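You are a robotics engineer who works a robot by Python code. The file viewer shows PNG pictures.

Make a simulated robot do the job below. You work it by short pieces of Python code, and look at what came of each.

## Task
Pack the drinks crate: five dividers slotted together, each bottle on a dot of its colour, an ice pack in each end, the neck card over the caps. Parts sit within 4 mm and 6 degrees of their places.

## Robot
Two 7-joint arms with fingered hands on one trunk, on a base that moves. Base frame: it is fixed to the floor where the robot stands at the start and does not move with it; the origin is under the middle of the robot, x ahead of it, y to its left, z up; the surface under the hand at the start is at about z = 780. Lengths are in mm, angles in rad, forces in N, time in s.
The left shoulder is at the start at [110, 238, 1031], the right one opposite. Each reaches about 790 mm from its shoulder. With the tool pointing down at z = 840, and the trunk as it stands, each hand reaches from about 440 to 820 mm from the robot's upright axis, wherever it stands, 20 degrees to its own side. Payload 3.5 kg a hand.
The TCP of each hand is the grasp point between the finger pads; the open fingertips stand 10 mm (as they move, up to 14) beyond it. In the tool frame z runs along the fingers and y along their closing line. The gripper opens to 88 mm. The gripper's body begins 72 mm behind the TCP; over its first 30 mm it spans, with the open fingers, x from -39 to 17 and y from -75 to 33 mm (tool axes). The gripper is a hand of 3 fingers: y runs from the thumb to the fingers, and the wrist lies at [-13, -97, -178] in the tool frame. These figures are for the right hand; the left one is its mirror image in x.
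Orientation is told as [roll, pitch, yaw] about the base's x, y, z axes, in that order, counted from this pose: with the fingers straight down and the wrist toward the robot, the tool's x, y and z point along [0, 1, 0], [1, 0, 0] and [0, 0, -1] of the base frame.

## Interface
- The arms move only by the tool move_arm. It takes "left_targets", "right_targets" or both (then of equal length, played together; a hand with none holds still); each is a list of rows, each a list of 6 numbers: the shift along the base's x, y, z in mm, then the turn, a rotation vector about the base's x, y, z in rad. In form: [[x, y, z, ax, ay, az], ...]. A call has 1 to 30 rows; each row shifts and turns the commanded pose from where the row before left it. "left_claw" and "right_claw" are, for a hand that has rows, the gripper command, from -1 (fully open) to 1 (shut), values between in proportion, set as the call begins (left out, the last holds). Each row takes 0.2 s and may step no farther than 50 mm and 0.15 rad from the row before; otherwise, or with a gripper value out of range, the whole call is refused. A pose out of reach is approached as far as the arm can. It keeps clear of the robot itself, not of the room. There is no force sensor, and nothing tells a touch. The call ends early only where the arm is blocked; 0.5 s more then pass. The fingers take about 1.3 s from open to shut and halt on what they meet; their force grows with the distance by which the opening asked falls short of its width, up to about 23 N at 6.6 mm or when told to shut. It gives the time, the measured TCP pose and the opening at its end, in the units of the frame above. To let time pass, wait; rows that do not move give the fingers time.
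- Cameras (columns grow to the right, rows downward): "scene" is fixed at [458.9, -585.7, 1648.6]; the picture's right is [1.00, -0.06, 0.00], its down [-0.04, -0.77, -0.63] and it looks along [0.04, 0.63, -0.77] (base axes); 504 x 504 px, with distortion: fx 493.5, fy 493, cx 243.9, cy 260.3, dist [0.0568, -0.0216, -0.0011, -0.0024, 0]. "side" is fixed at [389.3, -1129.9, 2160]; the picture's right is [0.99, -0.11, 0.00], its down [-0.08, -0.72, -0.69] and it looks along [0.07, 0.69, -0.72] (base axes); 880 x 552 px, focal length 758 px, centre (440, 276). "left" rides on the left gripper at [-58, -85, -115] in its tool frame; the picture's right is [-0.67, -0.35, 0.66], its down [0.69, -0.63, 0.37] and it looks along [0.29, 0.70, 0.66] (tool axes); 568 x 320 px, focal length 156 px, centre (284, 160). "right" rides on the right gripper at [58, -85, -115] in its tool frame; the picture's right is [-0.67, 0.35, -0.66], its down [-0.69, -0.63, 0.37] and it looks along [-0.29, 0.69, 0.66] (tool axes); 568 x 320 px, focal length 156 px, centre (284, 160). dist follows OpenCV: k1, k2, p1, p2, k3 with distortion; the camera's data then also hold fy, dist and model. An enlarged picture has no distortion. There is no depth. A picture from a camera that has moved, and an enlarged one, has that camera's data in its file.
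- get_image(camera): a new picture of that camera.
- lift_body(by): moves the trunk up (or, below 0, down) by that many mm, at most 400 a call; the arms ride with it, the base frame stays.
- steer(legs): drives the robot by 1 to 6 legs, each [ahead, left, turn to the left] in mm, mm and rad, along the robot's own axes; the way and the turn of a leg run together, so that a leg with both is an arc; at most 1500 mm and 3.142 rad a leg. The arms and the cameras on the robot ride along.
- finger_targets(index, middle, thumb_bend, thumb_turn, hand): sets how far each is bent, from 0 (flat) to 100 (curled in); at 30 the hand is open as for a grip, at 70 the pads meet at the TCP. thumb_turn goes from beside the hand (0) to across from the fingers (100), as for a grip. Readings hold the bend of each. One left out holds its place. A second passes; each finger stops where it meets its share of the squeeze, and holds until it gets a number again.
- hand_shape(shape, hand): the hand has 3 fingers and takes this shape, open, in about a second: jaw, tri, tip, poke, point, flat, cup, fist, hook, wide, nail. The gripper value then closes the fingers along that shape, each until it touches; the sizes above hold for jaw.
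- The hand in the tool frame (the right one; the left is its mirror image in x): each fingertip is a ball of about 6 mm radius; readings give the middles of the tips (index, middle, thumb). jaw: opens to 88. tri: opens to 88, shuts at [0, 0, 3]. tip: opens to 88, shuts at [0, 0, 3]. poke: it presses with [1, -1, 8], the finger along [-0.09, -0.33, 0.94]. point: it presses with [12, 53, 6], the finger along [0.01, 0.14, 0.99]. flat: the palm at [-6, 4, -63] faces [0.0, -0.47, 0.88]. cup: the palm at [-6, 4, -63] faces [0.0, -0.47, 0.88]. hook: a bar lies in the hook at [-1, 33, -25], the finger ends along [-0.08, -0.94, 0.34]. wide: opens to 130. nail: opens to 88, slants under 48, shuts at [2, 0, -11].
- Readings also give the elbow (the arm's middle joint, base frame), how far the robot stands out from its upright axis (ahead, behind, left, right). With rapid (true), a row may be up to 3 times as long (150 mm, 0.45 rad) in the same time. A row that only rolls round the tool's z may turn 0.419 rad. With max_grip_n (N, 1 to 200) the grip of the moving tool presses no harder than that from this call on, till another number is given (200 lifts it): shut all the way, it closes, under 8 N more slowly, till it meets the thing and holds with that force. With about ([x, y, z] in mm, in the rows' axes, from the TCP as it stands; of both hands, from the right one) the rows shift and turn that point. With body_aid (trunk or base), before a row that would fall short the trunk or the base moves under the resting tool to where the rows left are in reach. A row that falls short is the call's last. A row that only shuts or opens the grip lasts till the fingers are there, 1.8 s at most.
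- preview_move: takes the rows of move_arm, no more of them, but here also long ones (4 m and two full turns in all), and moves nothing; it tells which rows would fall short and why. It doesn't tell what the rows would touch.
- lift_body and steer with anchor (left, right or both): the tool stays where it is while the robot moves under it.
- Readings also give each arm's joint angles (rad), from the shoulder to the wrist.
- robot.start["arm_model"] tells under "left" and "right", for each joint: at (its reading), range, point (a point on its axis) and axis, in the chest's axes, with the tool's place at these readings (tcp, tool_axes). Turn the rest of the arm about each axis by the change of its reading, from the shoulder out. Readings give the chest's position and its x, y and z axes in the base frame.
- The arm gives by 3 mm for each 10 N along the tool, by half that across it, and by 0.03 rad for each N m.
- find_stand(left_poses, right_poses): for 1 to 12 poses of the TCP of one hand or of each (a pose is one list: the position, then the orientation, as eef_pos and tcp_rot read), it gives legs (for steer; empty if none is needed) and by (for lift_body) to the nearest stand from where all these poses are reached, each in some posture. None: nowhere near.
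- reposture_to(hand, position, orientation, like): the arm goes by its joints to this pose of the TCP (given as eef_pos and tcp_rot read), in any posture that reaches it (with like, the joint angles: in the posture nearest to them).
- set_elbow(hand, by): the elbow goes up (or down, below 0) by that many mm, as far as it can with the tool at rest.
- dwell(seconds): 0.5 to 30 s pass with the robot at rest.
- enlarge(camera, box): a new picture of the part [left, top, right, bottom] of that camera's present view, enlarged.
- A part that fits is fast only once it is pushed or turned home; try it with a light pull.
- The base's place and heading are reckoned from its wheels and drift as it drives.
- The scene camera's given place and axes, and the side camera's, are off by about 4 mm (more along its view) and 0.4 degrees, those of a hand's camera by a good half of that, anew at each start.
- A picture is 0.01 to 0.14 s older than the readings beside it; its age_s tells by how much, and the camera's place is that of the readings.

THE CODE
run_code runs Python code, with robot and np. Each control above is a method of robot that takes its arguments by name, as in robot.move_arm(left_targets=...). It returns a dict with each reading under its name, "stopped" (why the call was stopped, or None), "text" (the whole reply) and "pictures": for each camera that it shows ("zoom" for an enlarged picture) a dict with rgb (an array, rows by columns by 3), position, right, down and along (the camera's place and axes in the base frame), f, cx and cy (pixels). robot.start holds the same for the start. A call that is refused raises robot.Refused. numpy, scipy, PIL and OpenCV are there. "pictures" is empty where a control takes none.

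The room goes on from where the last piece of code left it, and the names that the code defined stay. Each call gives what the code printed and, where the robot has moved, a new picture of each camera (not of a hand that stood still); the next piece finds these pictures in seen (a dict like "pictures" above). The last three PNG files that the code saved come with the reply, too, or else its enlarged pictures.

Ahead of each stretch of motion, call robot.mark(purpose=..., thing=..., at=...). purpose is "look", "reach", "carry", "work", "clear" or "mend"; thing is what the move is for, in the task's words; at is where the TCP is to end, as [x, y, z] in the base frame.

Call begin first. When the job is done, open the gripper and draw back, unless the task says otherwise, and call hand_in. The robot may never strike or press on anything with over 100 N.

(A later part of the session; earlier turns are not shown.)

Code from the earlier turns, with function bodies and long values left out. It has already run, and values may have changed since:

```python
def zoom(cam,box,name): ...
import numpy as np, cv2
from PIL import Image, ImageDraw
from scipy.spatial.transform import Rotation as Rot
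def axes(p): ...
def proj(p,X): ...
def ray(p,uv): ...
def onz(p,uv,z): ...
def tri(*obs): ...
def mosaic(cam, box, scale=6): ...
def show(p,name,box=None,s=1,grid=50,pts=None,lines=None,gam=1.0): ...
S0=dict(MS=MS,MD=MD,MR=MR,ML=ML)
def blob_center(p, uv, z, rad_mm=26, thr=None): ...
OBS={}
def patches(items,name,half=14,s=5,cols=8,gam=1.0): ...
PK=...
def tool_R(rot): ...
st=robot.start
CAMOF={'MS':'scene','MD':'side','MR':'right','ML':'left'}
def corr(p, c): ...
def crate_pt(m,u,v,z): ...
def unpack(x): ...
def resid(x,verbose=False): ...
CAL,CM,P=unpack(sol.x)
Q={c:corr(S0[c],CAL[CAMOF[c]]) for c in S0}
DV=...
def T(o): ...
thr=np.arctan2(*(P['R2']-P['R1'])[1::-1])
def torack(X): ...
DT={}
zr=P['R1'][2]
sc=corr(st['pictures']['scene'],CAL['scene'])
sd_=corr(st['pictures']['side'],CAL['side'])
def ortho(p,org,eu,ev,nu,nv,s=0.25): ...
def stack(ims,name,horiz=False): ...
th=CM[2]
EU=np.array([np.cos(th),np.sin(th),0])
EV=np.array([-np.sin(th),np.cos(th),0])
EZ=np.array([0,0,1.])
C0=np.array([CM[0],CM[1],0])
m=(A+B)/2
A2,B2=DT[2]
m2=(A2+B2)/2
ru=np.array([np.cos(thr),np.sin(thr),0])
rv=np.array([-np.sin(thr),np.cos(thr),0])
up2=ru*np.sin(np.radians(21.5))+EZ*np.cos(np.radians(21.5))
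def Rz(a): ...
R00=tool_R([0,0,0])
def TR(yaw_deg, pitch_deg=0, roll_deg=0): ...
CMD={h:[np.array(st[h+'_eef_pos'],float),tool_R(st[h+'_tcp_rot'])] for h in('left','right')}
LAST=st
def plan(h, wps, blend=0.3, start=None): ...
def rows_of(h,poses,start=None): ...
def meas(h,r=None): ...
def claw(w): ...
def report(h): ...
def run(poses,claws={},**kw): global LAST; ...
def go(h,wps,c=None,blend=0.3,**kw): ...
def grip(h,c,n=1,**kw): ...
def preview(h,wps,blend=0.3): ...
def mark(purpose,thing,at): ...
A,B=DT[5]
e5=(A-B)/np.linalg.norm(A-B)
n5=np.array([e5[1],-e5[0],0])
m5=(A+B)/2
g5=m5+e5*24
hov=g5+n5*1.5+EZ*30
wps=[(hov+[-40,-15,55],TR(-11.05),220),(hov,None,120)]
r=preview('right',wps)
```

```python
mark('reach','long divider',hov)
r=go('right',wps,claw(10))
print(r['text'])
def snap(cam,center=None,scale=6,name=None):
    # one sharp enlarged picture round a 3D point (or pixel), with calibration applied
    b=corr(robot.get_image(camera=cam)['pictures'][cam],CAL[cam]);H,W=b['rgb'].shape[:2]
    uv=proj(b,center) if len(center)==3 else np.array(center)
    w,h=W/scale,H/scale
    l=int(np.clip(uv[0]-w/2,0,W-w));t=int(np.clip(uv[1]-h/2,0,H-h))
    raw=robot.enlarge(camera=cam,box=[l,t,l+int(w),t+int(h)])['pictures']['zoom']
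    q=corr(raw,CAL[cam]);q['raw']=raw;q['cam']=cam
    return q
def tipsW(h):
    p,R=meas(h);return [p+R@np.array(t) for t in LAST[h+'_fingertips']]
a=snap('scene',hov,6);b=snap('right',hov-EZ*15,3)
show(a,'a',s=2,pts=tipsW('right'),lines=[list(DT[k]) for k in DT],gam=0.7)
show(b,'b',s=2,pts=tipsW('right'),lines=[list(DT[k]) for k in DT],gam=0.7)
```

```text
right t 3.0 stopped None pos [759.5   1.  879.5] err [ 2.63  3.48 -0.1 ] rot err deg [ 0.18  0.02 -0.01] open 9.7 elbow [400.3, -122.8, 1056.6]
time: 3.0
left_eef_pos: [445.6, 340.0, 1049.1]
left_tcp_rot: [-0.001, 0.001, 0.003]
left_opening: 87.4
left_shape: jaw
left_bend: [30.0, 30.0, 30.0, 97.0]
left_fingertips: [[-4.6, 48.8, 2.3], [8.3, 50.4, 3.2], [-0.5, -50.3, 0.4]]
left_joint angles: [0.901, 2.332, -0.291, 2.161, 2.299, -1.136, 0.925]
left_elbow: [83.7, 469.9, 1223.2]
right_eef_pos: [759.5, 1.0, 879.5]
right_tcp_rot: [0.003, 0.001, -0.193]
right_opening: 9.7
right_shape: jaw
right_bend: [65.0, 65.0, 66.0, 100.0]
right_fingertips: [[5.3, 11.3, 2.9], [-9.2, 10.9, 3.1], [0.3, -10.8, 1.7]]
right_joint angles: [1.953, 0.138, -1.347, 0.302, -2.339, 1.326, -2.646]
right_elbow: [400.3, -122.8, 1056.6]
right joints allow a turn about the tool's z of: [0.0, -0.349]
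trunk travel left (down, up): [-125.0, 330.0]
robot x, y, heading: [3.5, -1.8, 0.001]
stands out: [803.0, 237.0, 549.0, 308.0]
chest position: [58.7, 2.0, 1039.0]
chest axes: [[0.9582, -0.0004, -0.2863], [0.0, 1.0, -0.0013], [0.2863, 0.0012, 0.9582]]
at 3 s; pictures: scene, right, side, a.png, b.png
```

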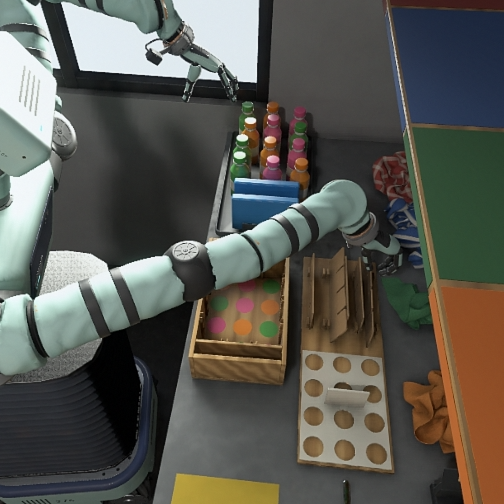

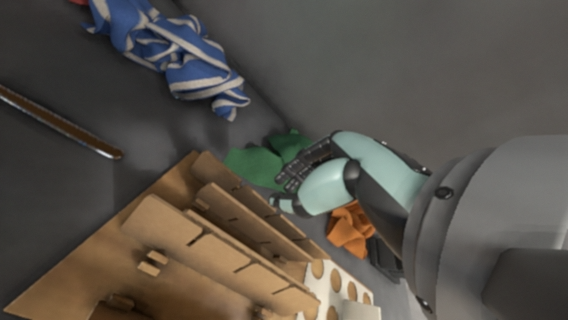

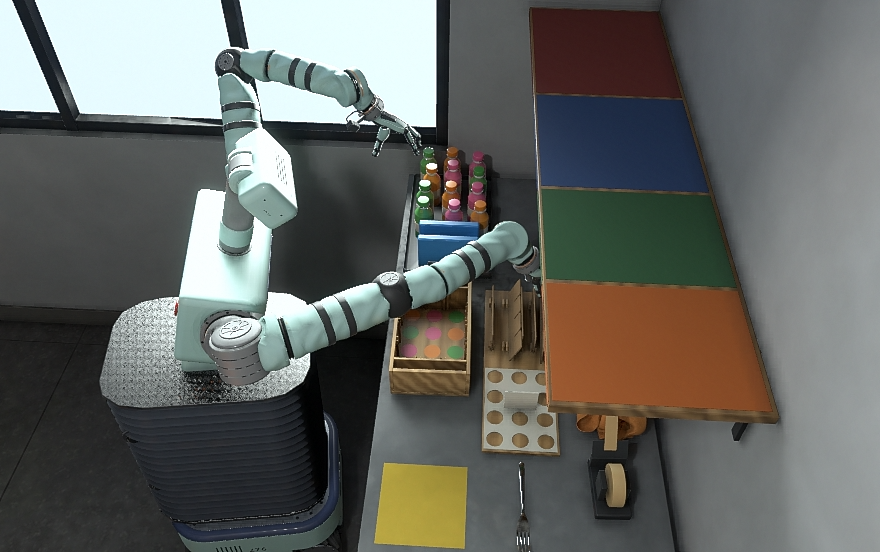

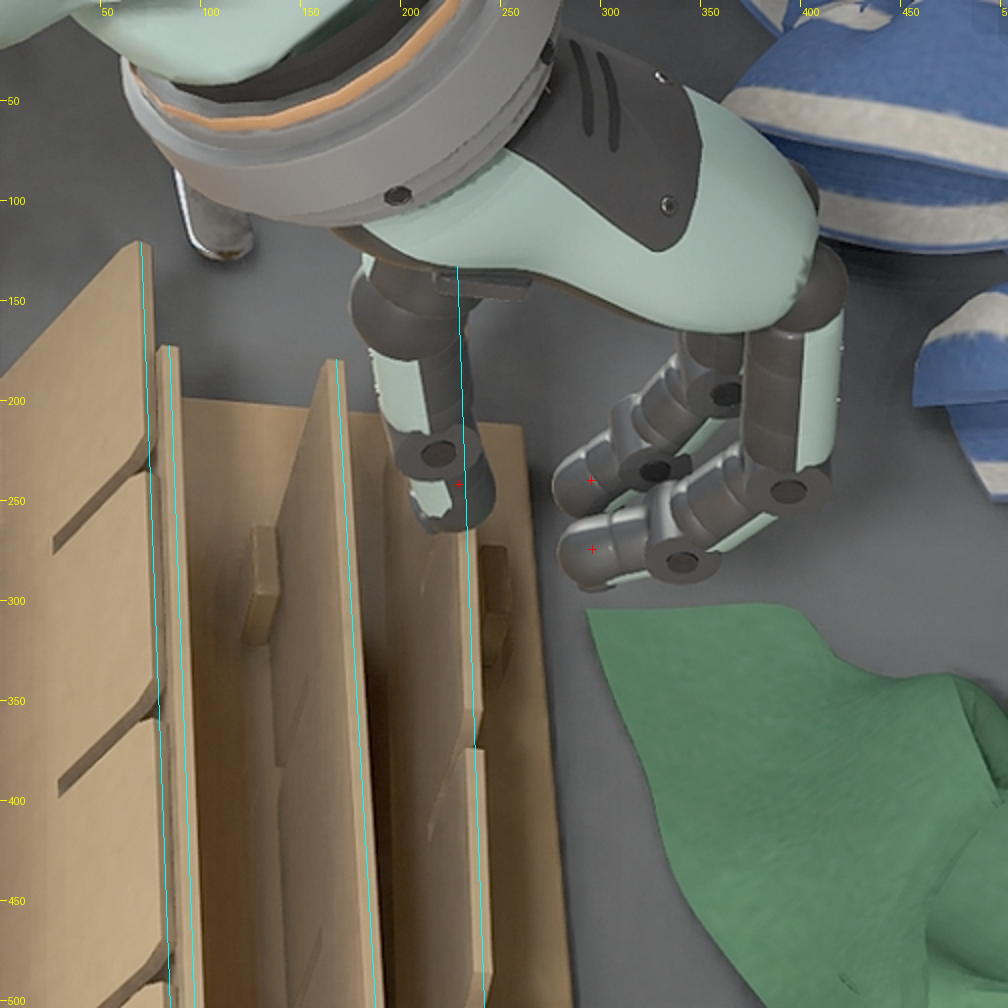

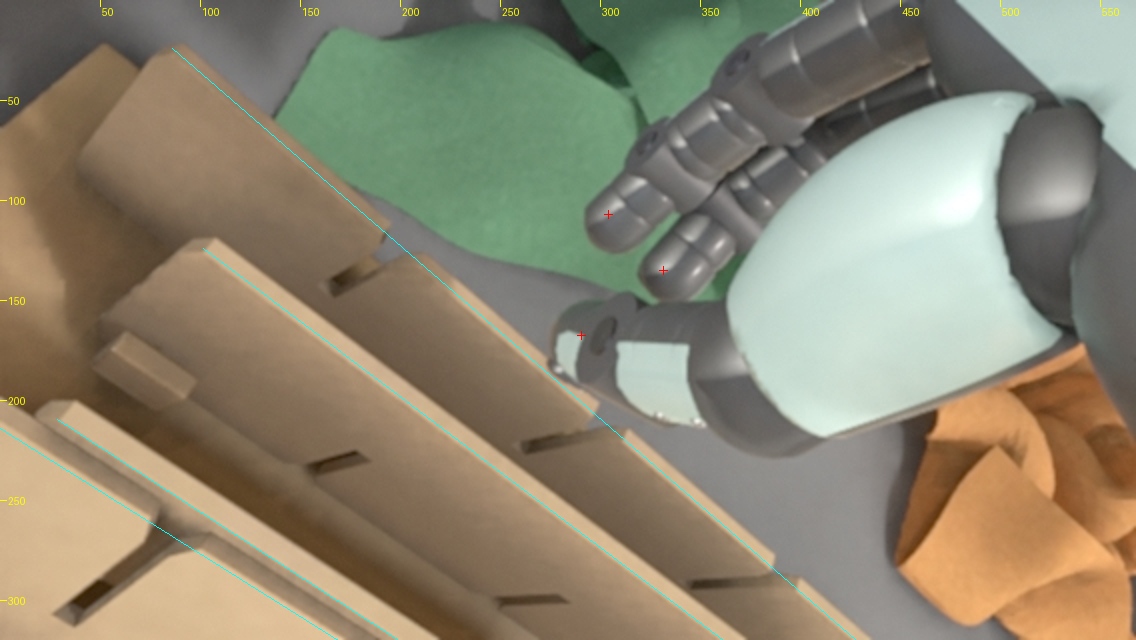

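```python
p,R=meas('right')
ims=[ortho(a,p+R@np.array([x,0,0]),R[:,1],-R[:,2],(-50,70),(-25,100),0.2) for x in(-9.2,0.3)]
ims=[Image.fromarray((255*(np.array(i)/255.)**0.6).astype(np.uint8)) for i in ims]
stack(ims,'a',True)
b2=snap('right',hov+EZ*20,2)
ims=[ortho(b2,p+R@np.array([x,0,0]),R[:,1],-R[:,2],(-50,70),(-25,100),0.2) for x in(5.3,0.3)]
stack(ims,'b',True)
```

```text
at 3 s; pictures: a.png, b.png
```

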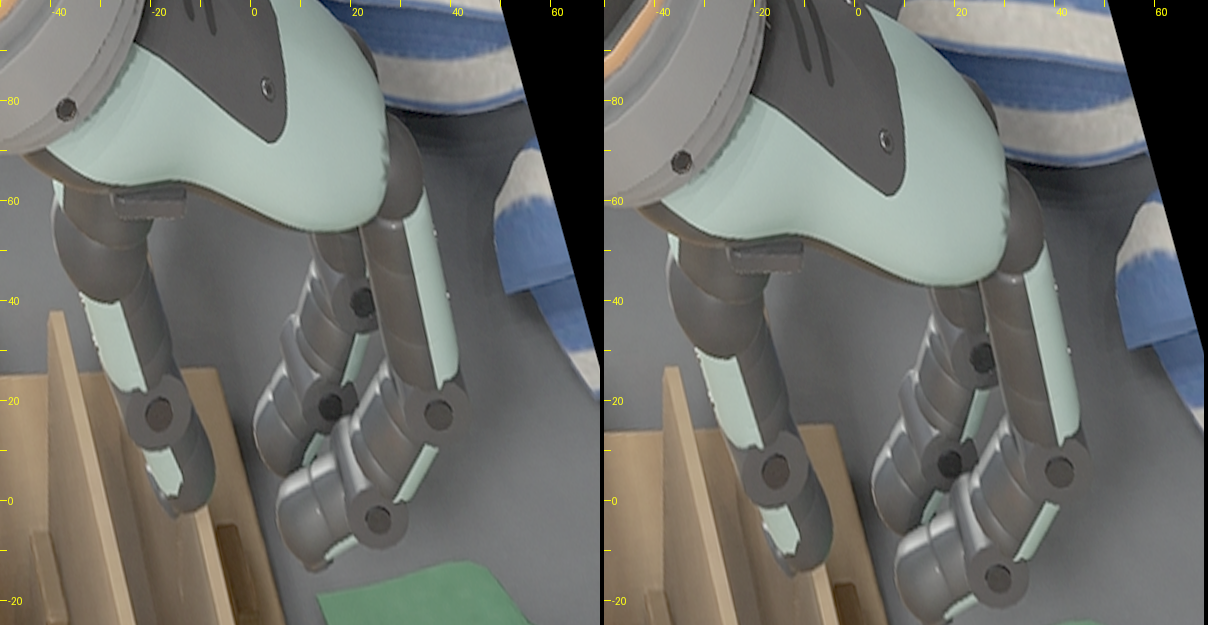

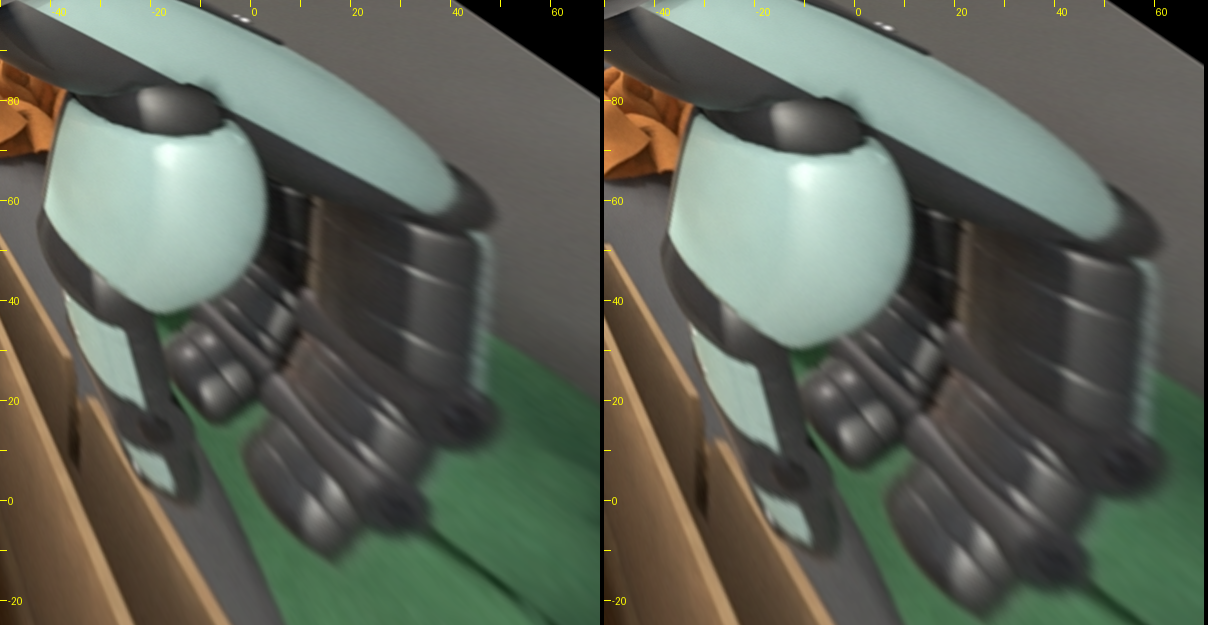

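```python
def sync(h):
    p,R=meas(h);CMD[h]=[p,R]
sync('right')
VIEWS=[('right',b['raw']),('right',b2['raw'])]
g=g5+n5*1.8;g[2]=841.5
mark('reach','long divider',g)
go('right',[(g+EZ*22,TR(-11.05),60),(g,None,50)],blend=0.25)
a=snap('scene',g,6);b=snap('right',g,3)
show(a,'a',s=2,pts=tipsW('right'),lines=[list(DT[k]) for k in DT],gam=0.7)
show(b,'b',s=2,pts=tipsW('right'),lines=[list(DT[k]) for k in DT],gam=0.7)
```

```text
right t 4.5 stopped None pos [757.3  -2.9 841.8] err [ 0.13 -0.37  0.3 ] rot err deg [-0.14  0.2   0.11] open 9.7 elbow [408.6, -141.7, 1041.5]
at 4 s; pictures: scene, right, side, a.png, b.png
```

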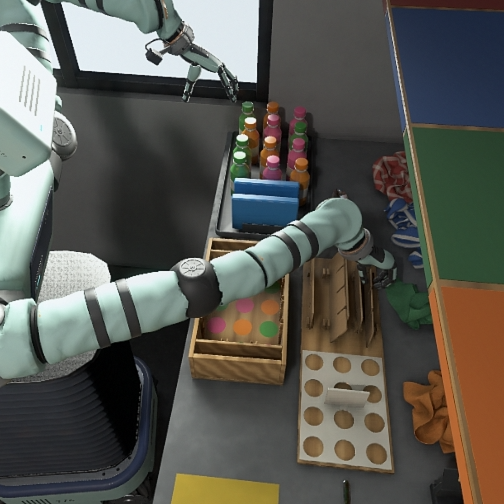

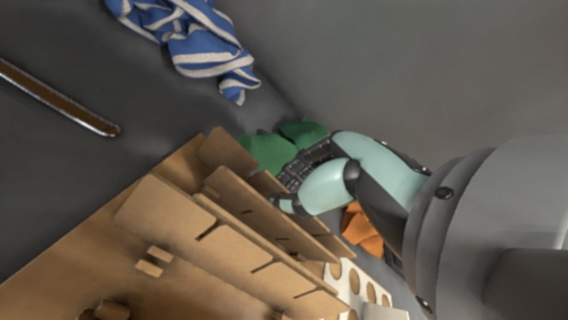

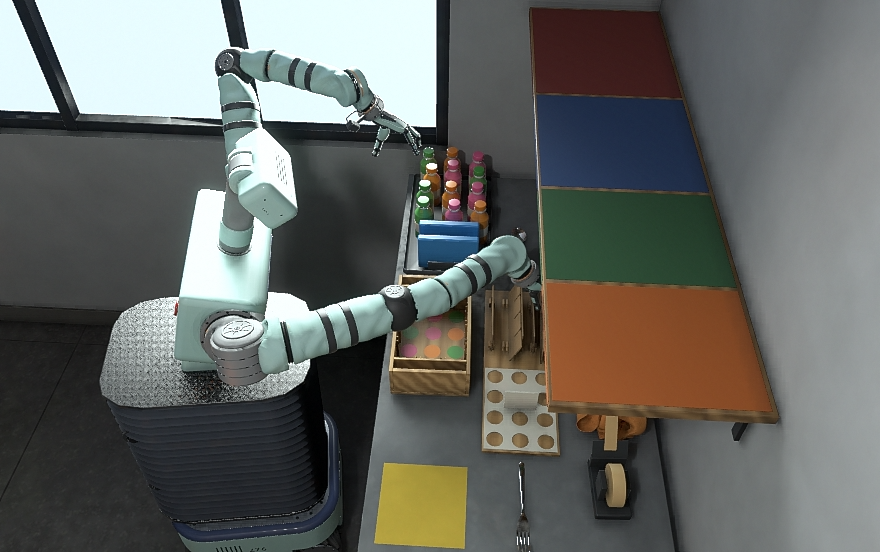

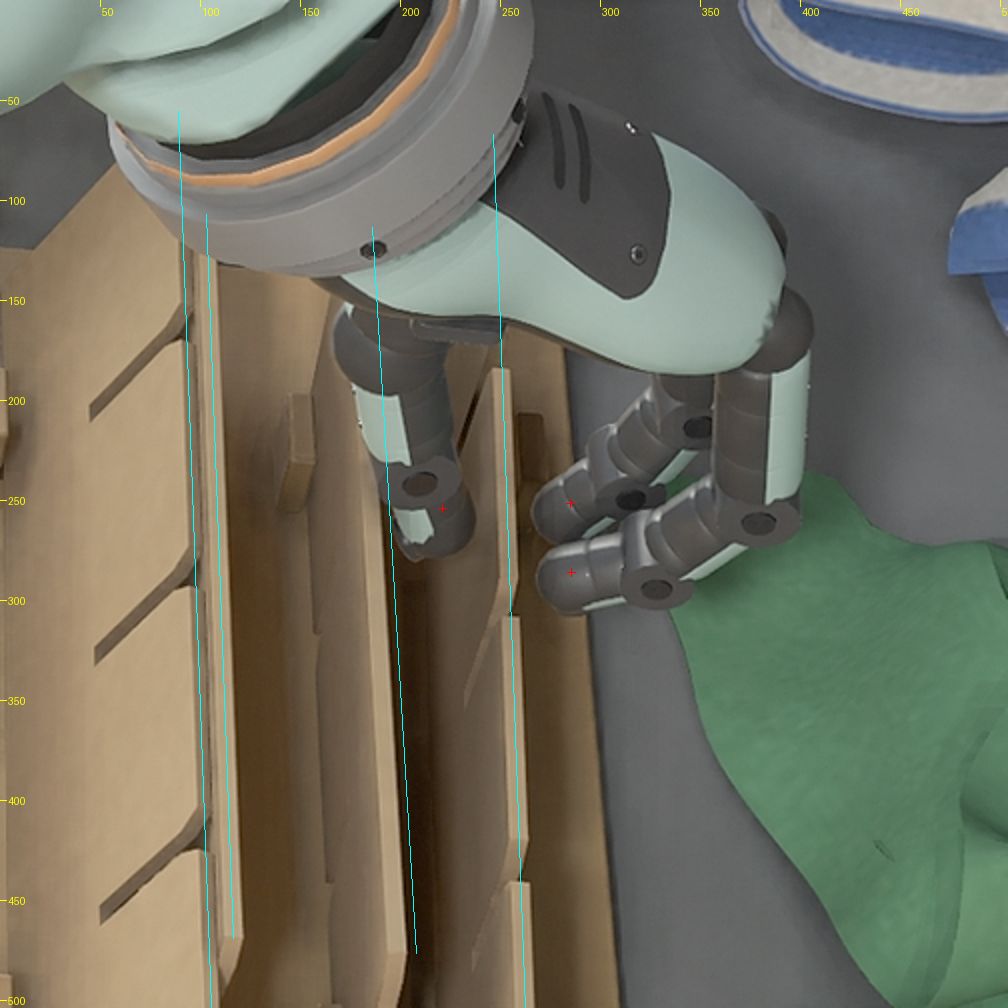

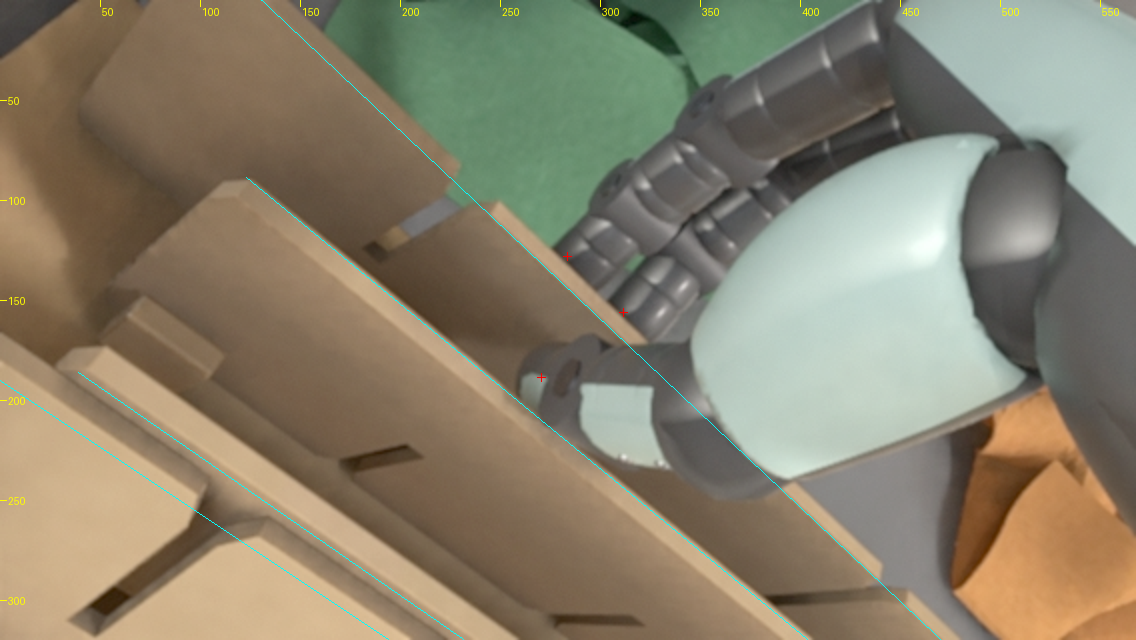

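```python
VIEWS.append(('right',b['raw']))
mark('reach','long divider',g)
r=grip('right',1.0)
print(r['right_fingertips'],r['right_bend'])
a=snap('scene',g+[0,-30,0],6);b=snap('right',g,2)
show(a,'a',s=2,pts=tipsW('right'),lines=[list(DT[k]) for k in DT],gam=0.7)
show(b,'b',s=2,pts=tipsW('right'),lines=[list(DT[k]) for k in DT],gam=0.7)
```

```text
right t 5.5 stopped None pos [757.4  -2.8 841.6] err [ 0.23 -0.27  0.1 ] rot err deg [-0.14  0.2   0.11] open 0.0 elbow [410.7, -144.6, 1037.5]
[[6.3, 4.3, 3.4], [-8.8, 5.7, 3.7], [-0.4, -5.5, 2.2]] [70.0, 70.0, 71.0, 100.0]
at 6 s; pictures: scene, right, side, a.png, b.png
```

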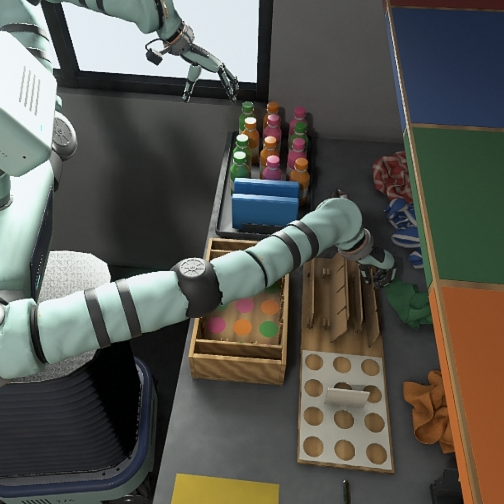

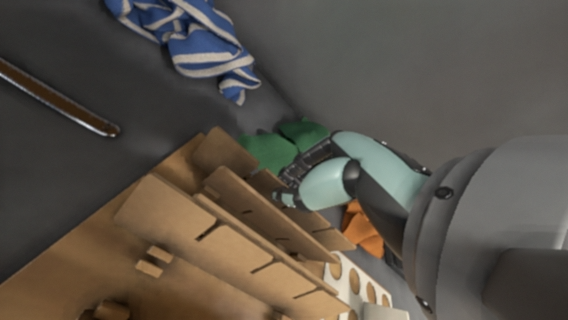

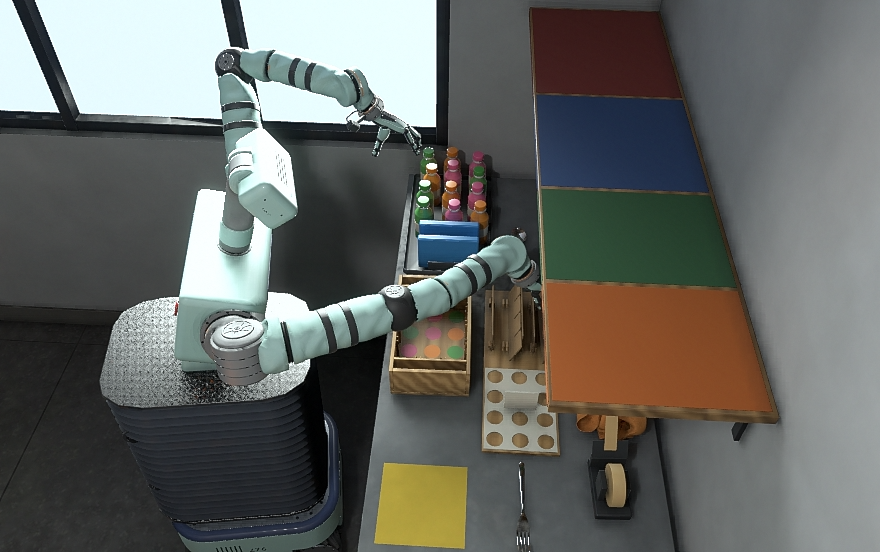

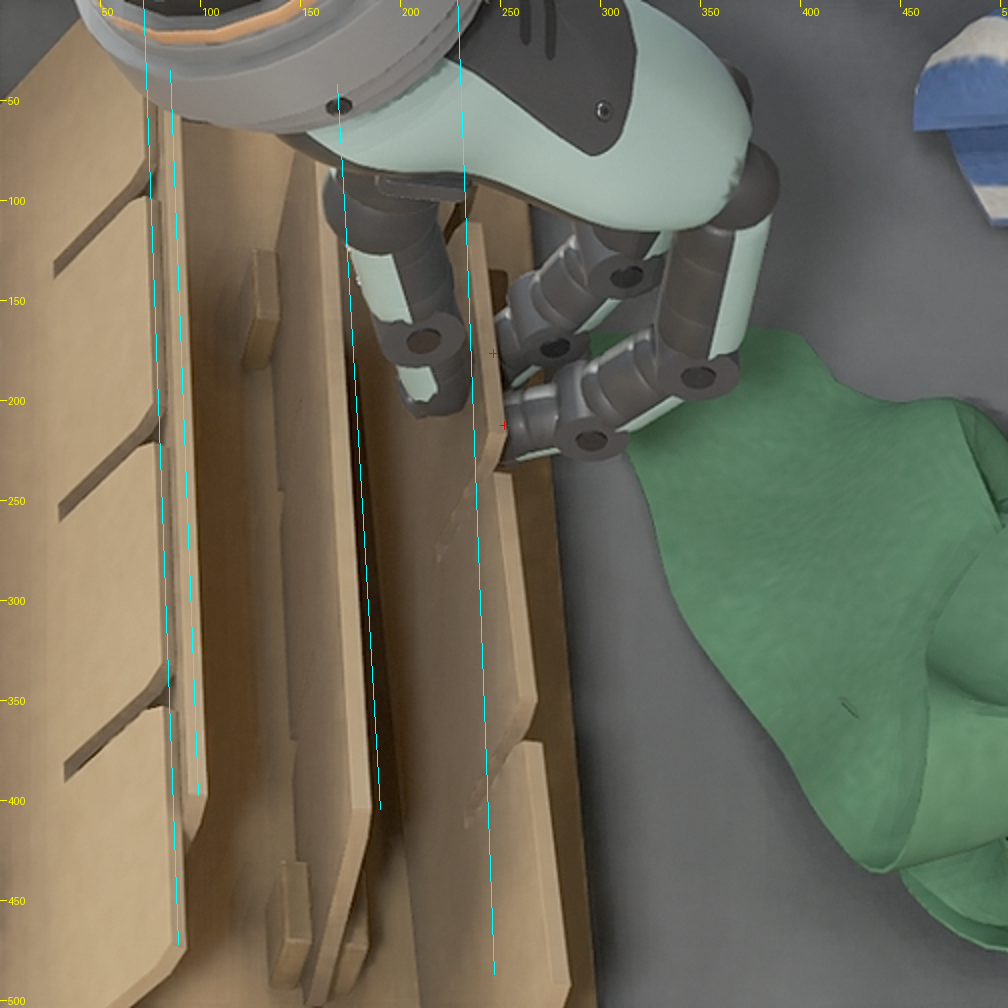

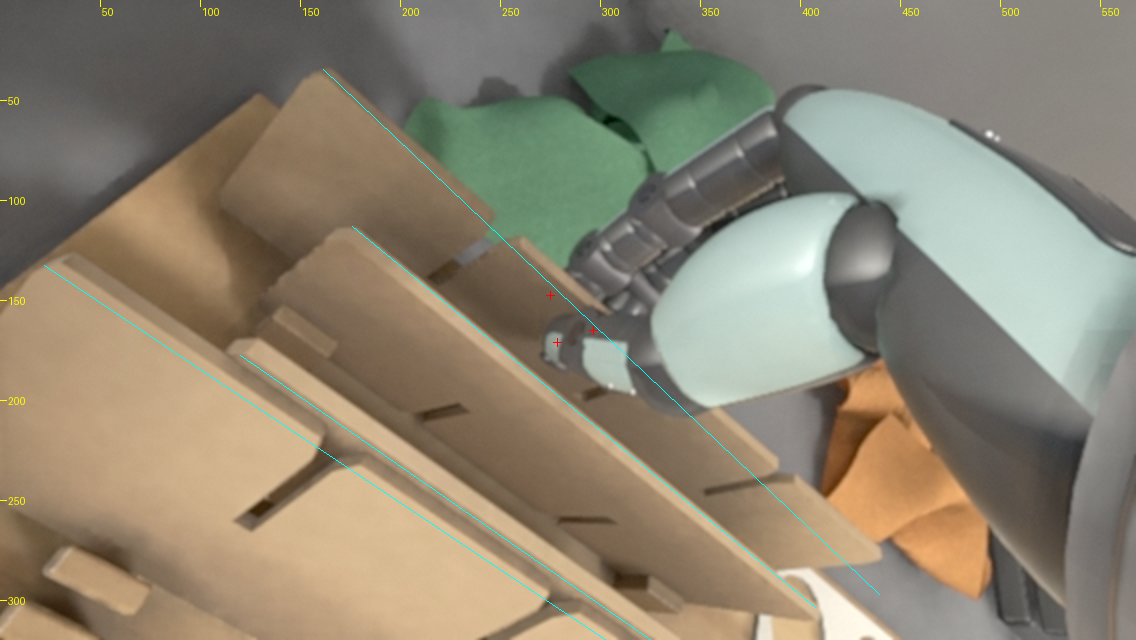

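```python
def CP(u,v,z): return C0+EU*u+EV*v+EZ*z
YC=np.degrees(th)
hv=CP(26.5,24,934)
p0=CMD['right'][0]
wps=[(p0+EZ*25,None,90),(p0+EZ*90-ru*4,None,150),(hv,TR(YC-4),200)]
preview('right',wps)
mark('carry','long divider',hv)
r=go('right',wps)
print(r['right_fingertips'],r['right_bend'])
a=snap('scene',hv+[0,-20,-50],3.5);b=snap('right',hv-EZ*40,1.5);d=snap('side',hv+[0,-20,-50],5)
show(a,'a',s=2,pts=tipsW('right'),gam=0.7)
show(b,'b',s=2,pts=tipsW('right'),gam=0.7)
show(d,'c',s=1.5,pts=tipsW('right'),gam=0.7)
```

```text
every row is in reach
right fingertips at the last pose, as now bent (base frame): [[527.0, -18.0, 932.0], [526.0, -33.0, 932.0], [517.0, -22.0, 933.0]]
right t 8.8 stopped None pos [522.2 -21.8 935.5] err [-2.66 -2.09  1.5 ] rot err deg [-0.08  0.19 -0.1 ] open 0.0 elbow [399.7, -298.8, 1148.7]
[[5.4, 3.6, 3.1], [-9.2, 6.3, 3.0], [-0.4, -5.5, 2.2]] [70.0, 70.0, 72.0, 100.0]
at 9 s; pictures: scene, right, side, a.png, b.png, c.png
```

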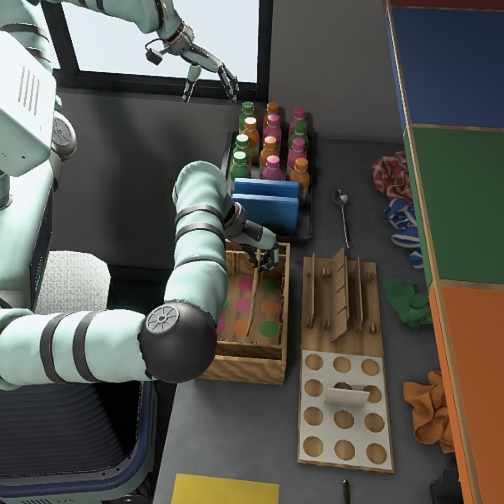

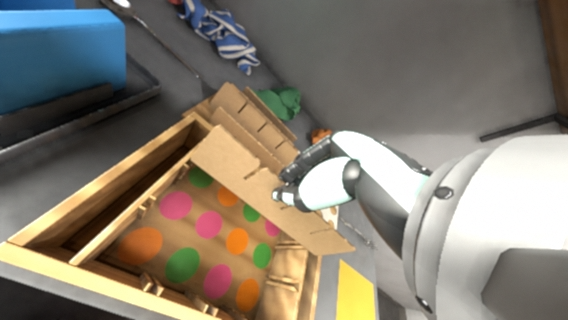

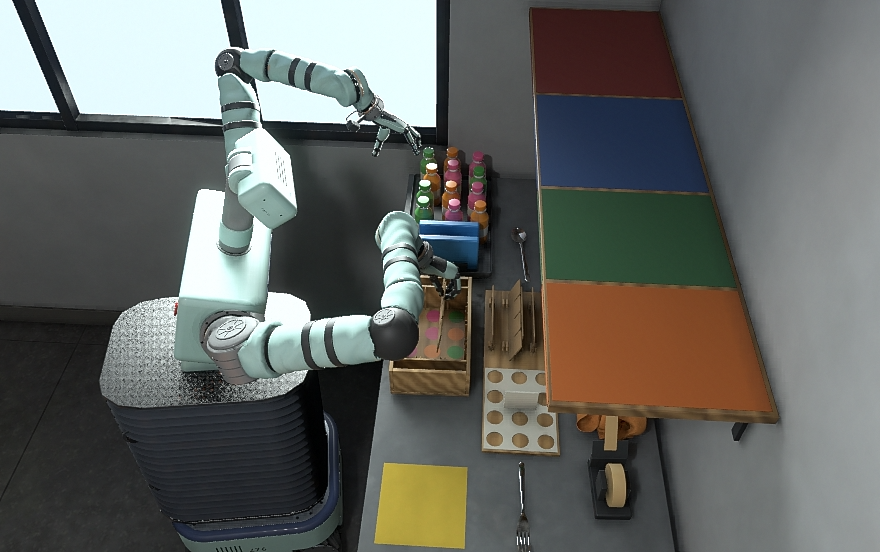

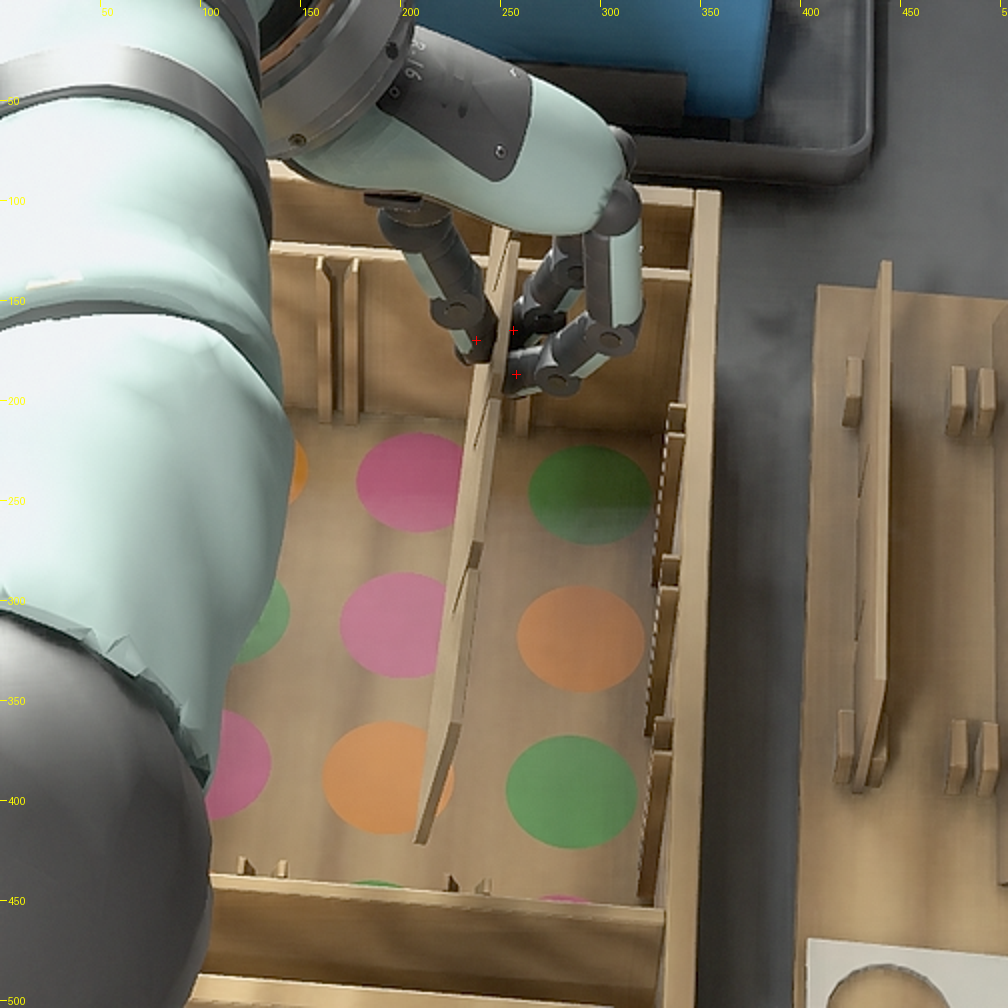

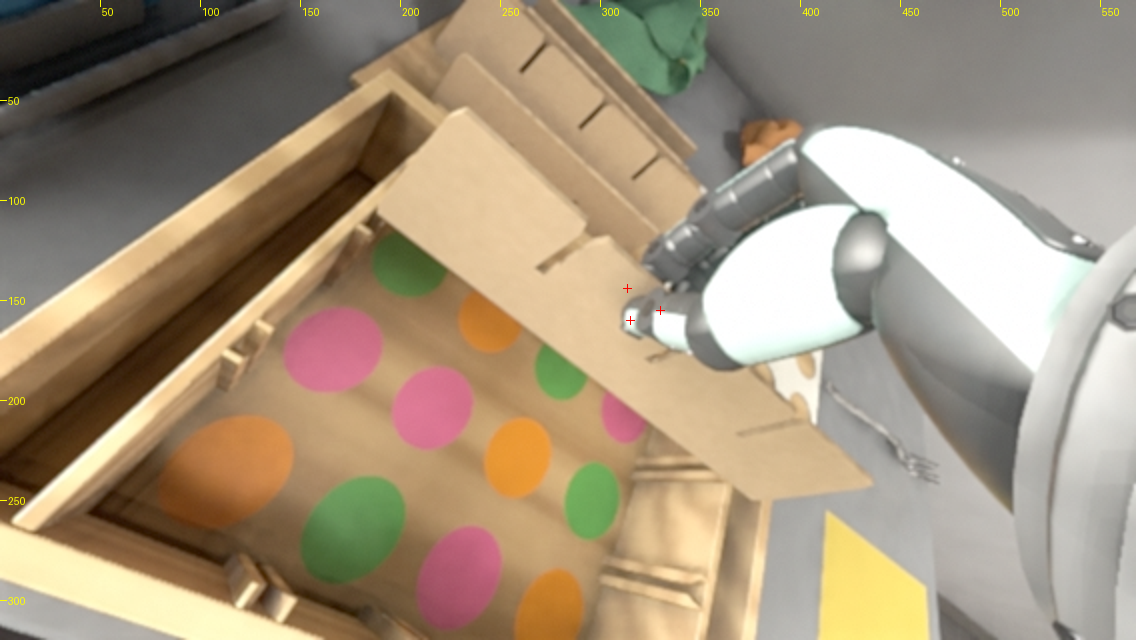

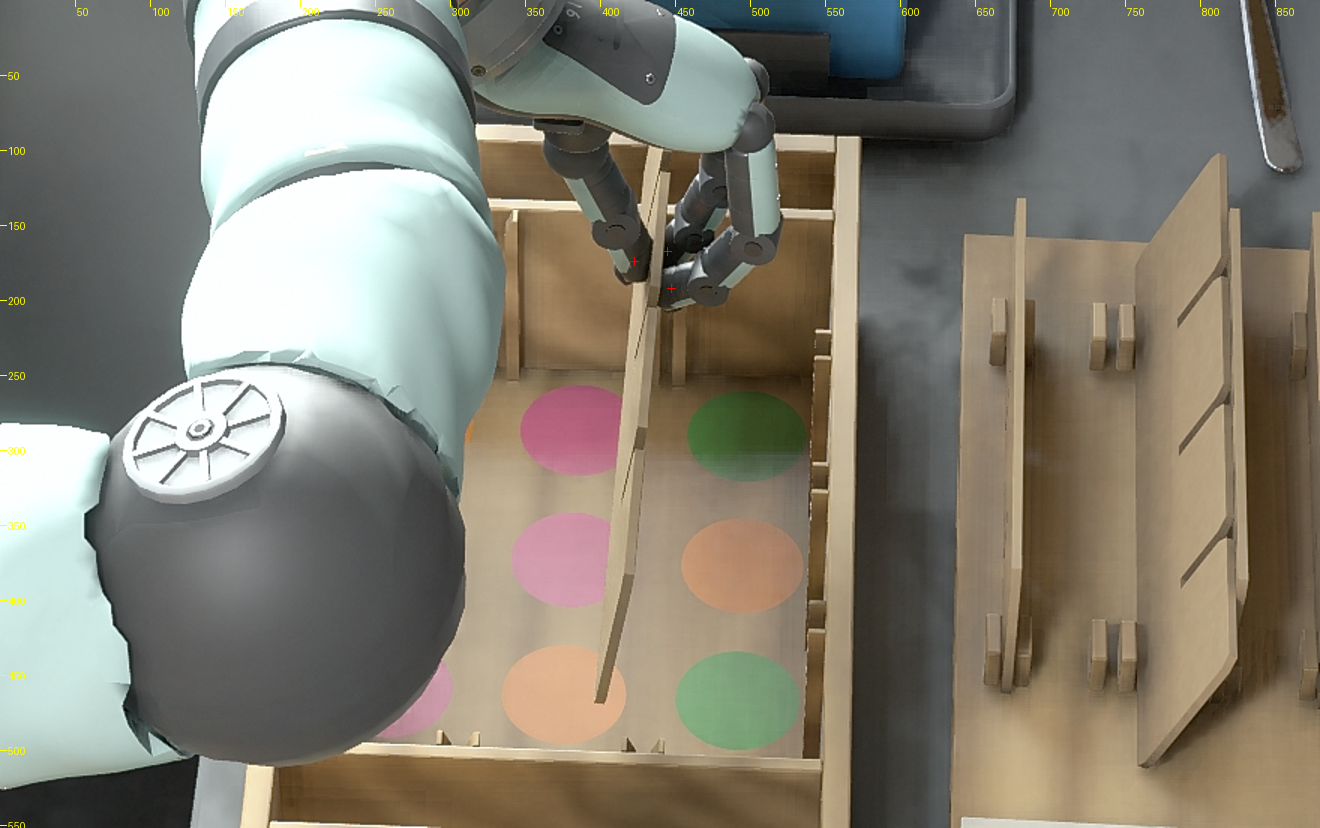

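```python
def mosaic_raw(cam,box,scale): 
    m=mosaic(cam,box,scale);m['cam']=cam;return m
H1=mosaic_raw('right',[60,60,380,320],4)
h1=corr(H1,CAL['right'])
# general adjustment: pictures with their own small pose noise
PICS={c:dict(pic=S0[c],cam=CAMOF[c]) for c in S0}
GOBS=[(c,k,np.array(uv,float),0.5 if k[0]=='dot' else 1.0) for k,o in list(OBS.items())+list(PK.items()) for c,uv in o.items()]
def add_dots(name,raw,cam,keys):
    PICS[name]=dict(pic=raw,cam=cam);q=corr(raw,CAL[cam])
    for k in keys:
        X=P[('dot',)+k];uv,r_,e=blob_center(q,proj(q,X),X[2])
        print(k,onz(q,uv,X[2])-X,round(r_,1),round(e,2))
        if e<0.2:GOBS.append((name,('dot',)+k,uv,0.6))
add_dots('H1',H1,'right',[(0,0),(0,1),(0,2),(0,3),(1,0),(1,1),(1,2),(1,3)])
pts=[P[k] for k in('C','R1')]
show(h1,'a',grid=100,pts=pts+tipsW('right'),lines=[[CP(*q) for q in[(-78,104.5,CM[7]),(78,104.5,CM[7]),(78,-104.5,CM[7]),(-78,-104.5,CM[7]),(-78,104.5,CM[7])]],[P[k] for k in 'ABCDA']])
```

```text
(0, 0) [ 0.5  -1.59  0.  ] 19.0 0.06
(0, 1) [ 0.62 -1.34  0.  ] 19.1 0.06
(0, 2) [ 0.67 -1.12  0.  ] 19.0 0.05
(0, 3) [ 0.52 -0.84  0.  ] 19.2 0.1
(1, 0) [ 0.83 -1.52  0.  ] 18.8 0.07
(1, 1) [ 0.87 -1.28  0.  ] 18.9 0.06
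(1, 2) [ 0.9  -1.08  0.  ] 19.0 0.06
(1, 3) [ 0.93 -0.93  0.  ] 19.0 0.06
at 9 s; pictures: a.png
```

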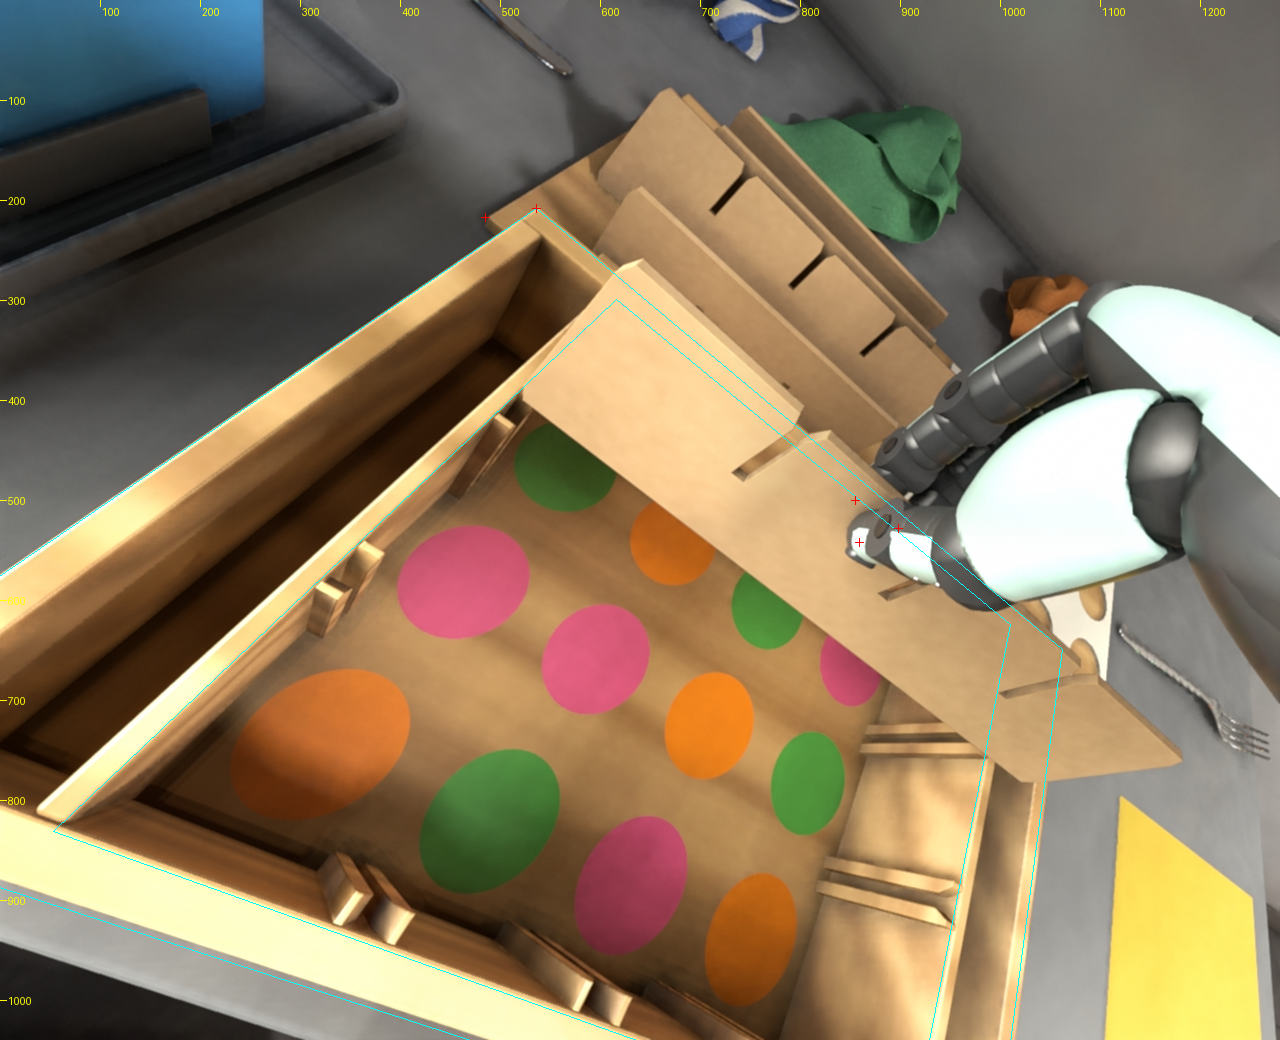

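```python
V0=corr(VIEWS[0][1],CAL['right']);V2=corr(VIEWS[2][1],CAL['right'])
tp=[np.array([759.5,1,879.5])+tool_R([0.003,0.001,-0.193])@np.array(t) for t in[[5.3,11.3,2.9],[-9.2,10.9,3.1]]]
it=[('V0 D5a',V0,(89,22.5)),('V0 D4a',V0,(104,119)),('V0 D3a',V0,(32,201)),('V0 i',V0,(307.5,110.5)),('V0 m',V0,(335,135)),
('V2 D3a',V2,(43,174)),('H1 C',H1,(537,208)),('H1 R1',H1,(487,217)),('H1 D1a',H1,(638,187)),('H1 D2a',H1,(668,88)),('H1 D3a',H1,(722,126))]
patches(it,'a',half=20,s=5,cols=6)
print(proj(V0,np.array(tp)),V0['f']*6/np.linalg.norm(tp[0]-V0['position']))
it=[('b+',H1,(524,397)),('t+',H1,(630,263)),('t-',H1,(1181,757)),('b-',H1,(1022,782)),('s1',H1,(738,476)),('s0',H1,(882,597)),('s-1',H1,(1003,696)),
('a t-',a,(227.5,361)),('a b-',a,(210.5,421)),('d t-',d,(419.3,382.7)),('d b-',d,(400,468.7)),('a t0',a,(238,271))]
patches(it,'b',half=20,s=5,cols=6)
```

```text
[[304.09 107.24]
 [331.57 135.37]] 17.49907067395838
at 9 s; pictures: a.png, b.png
```

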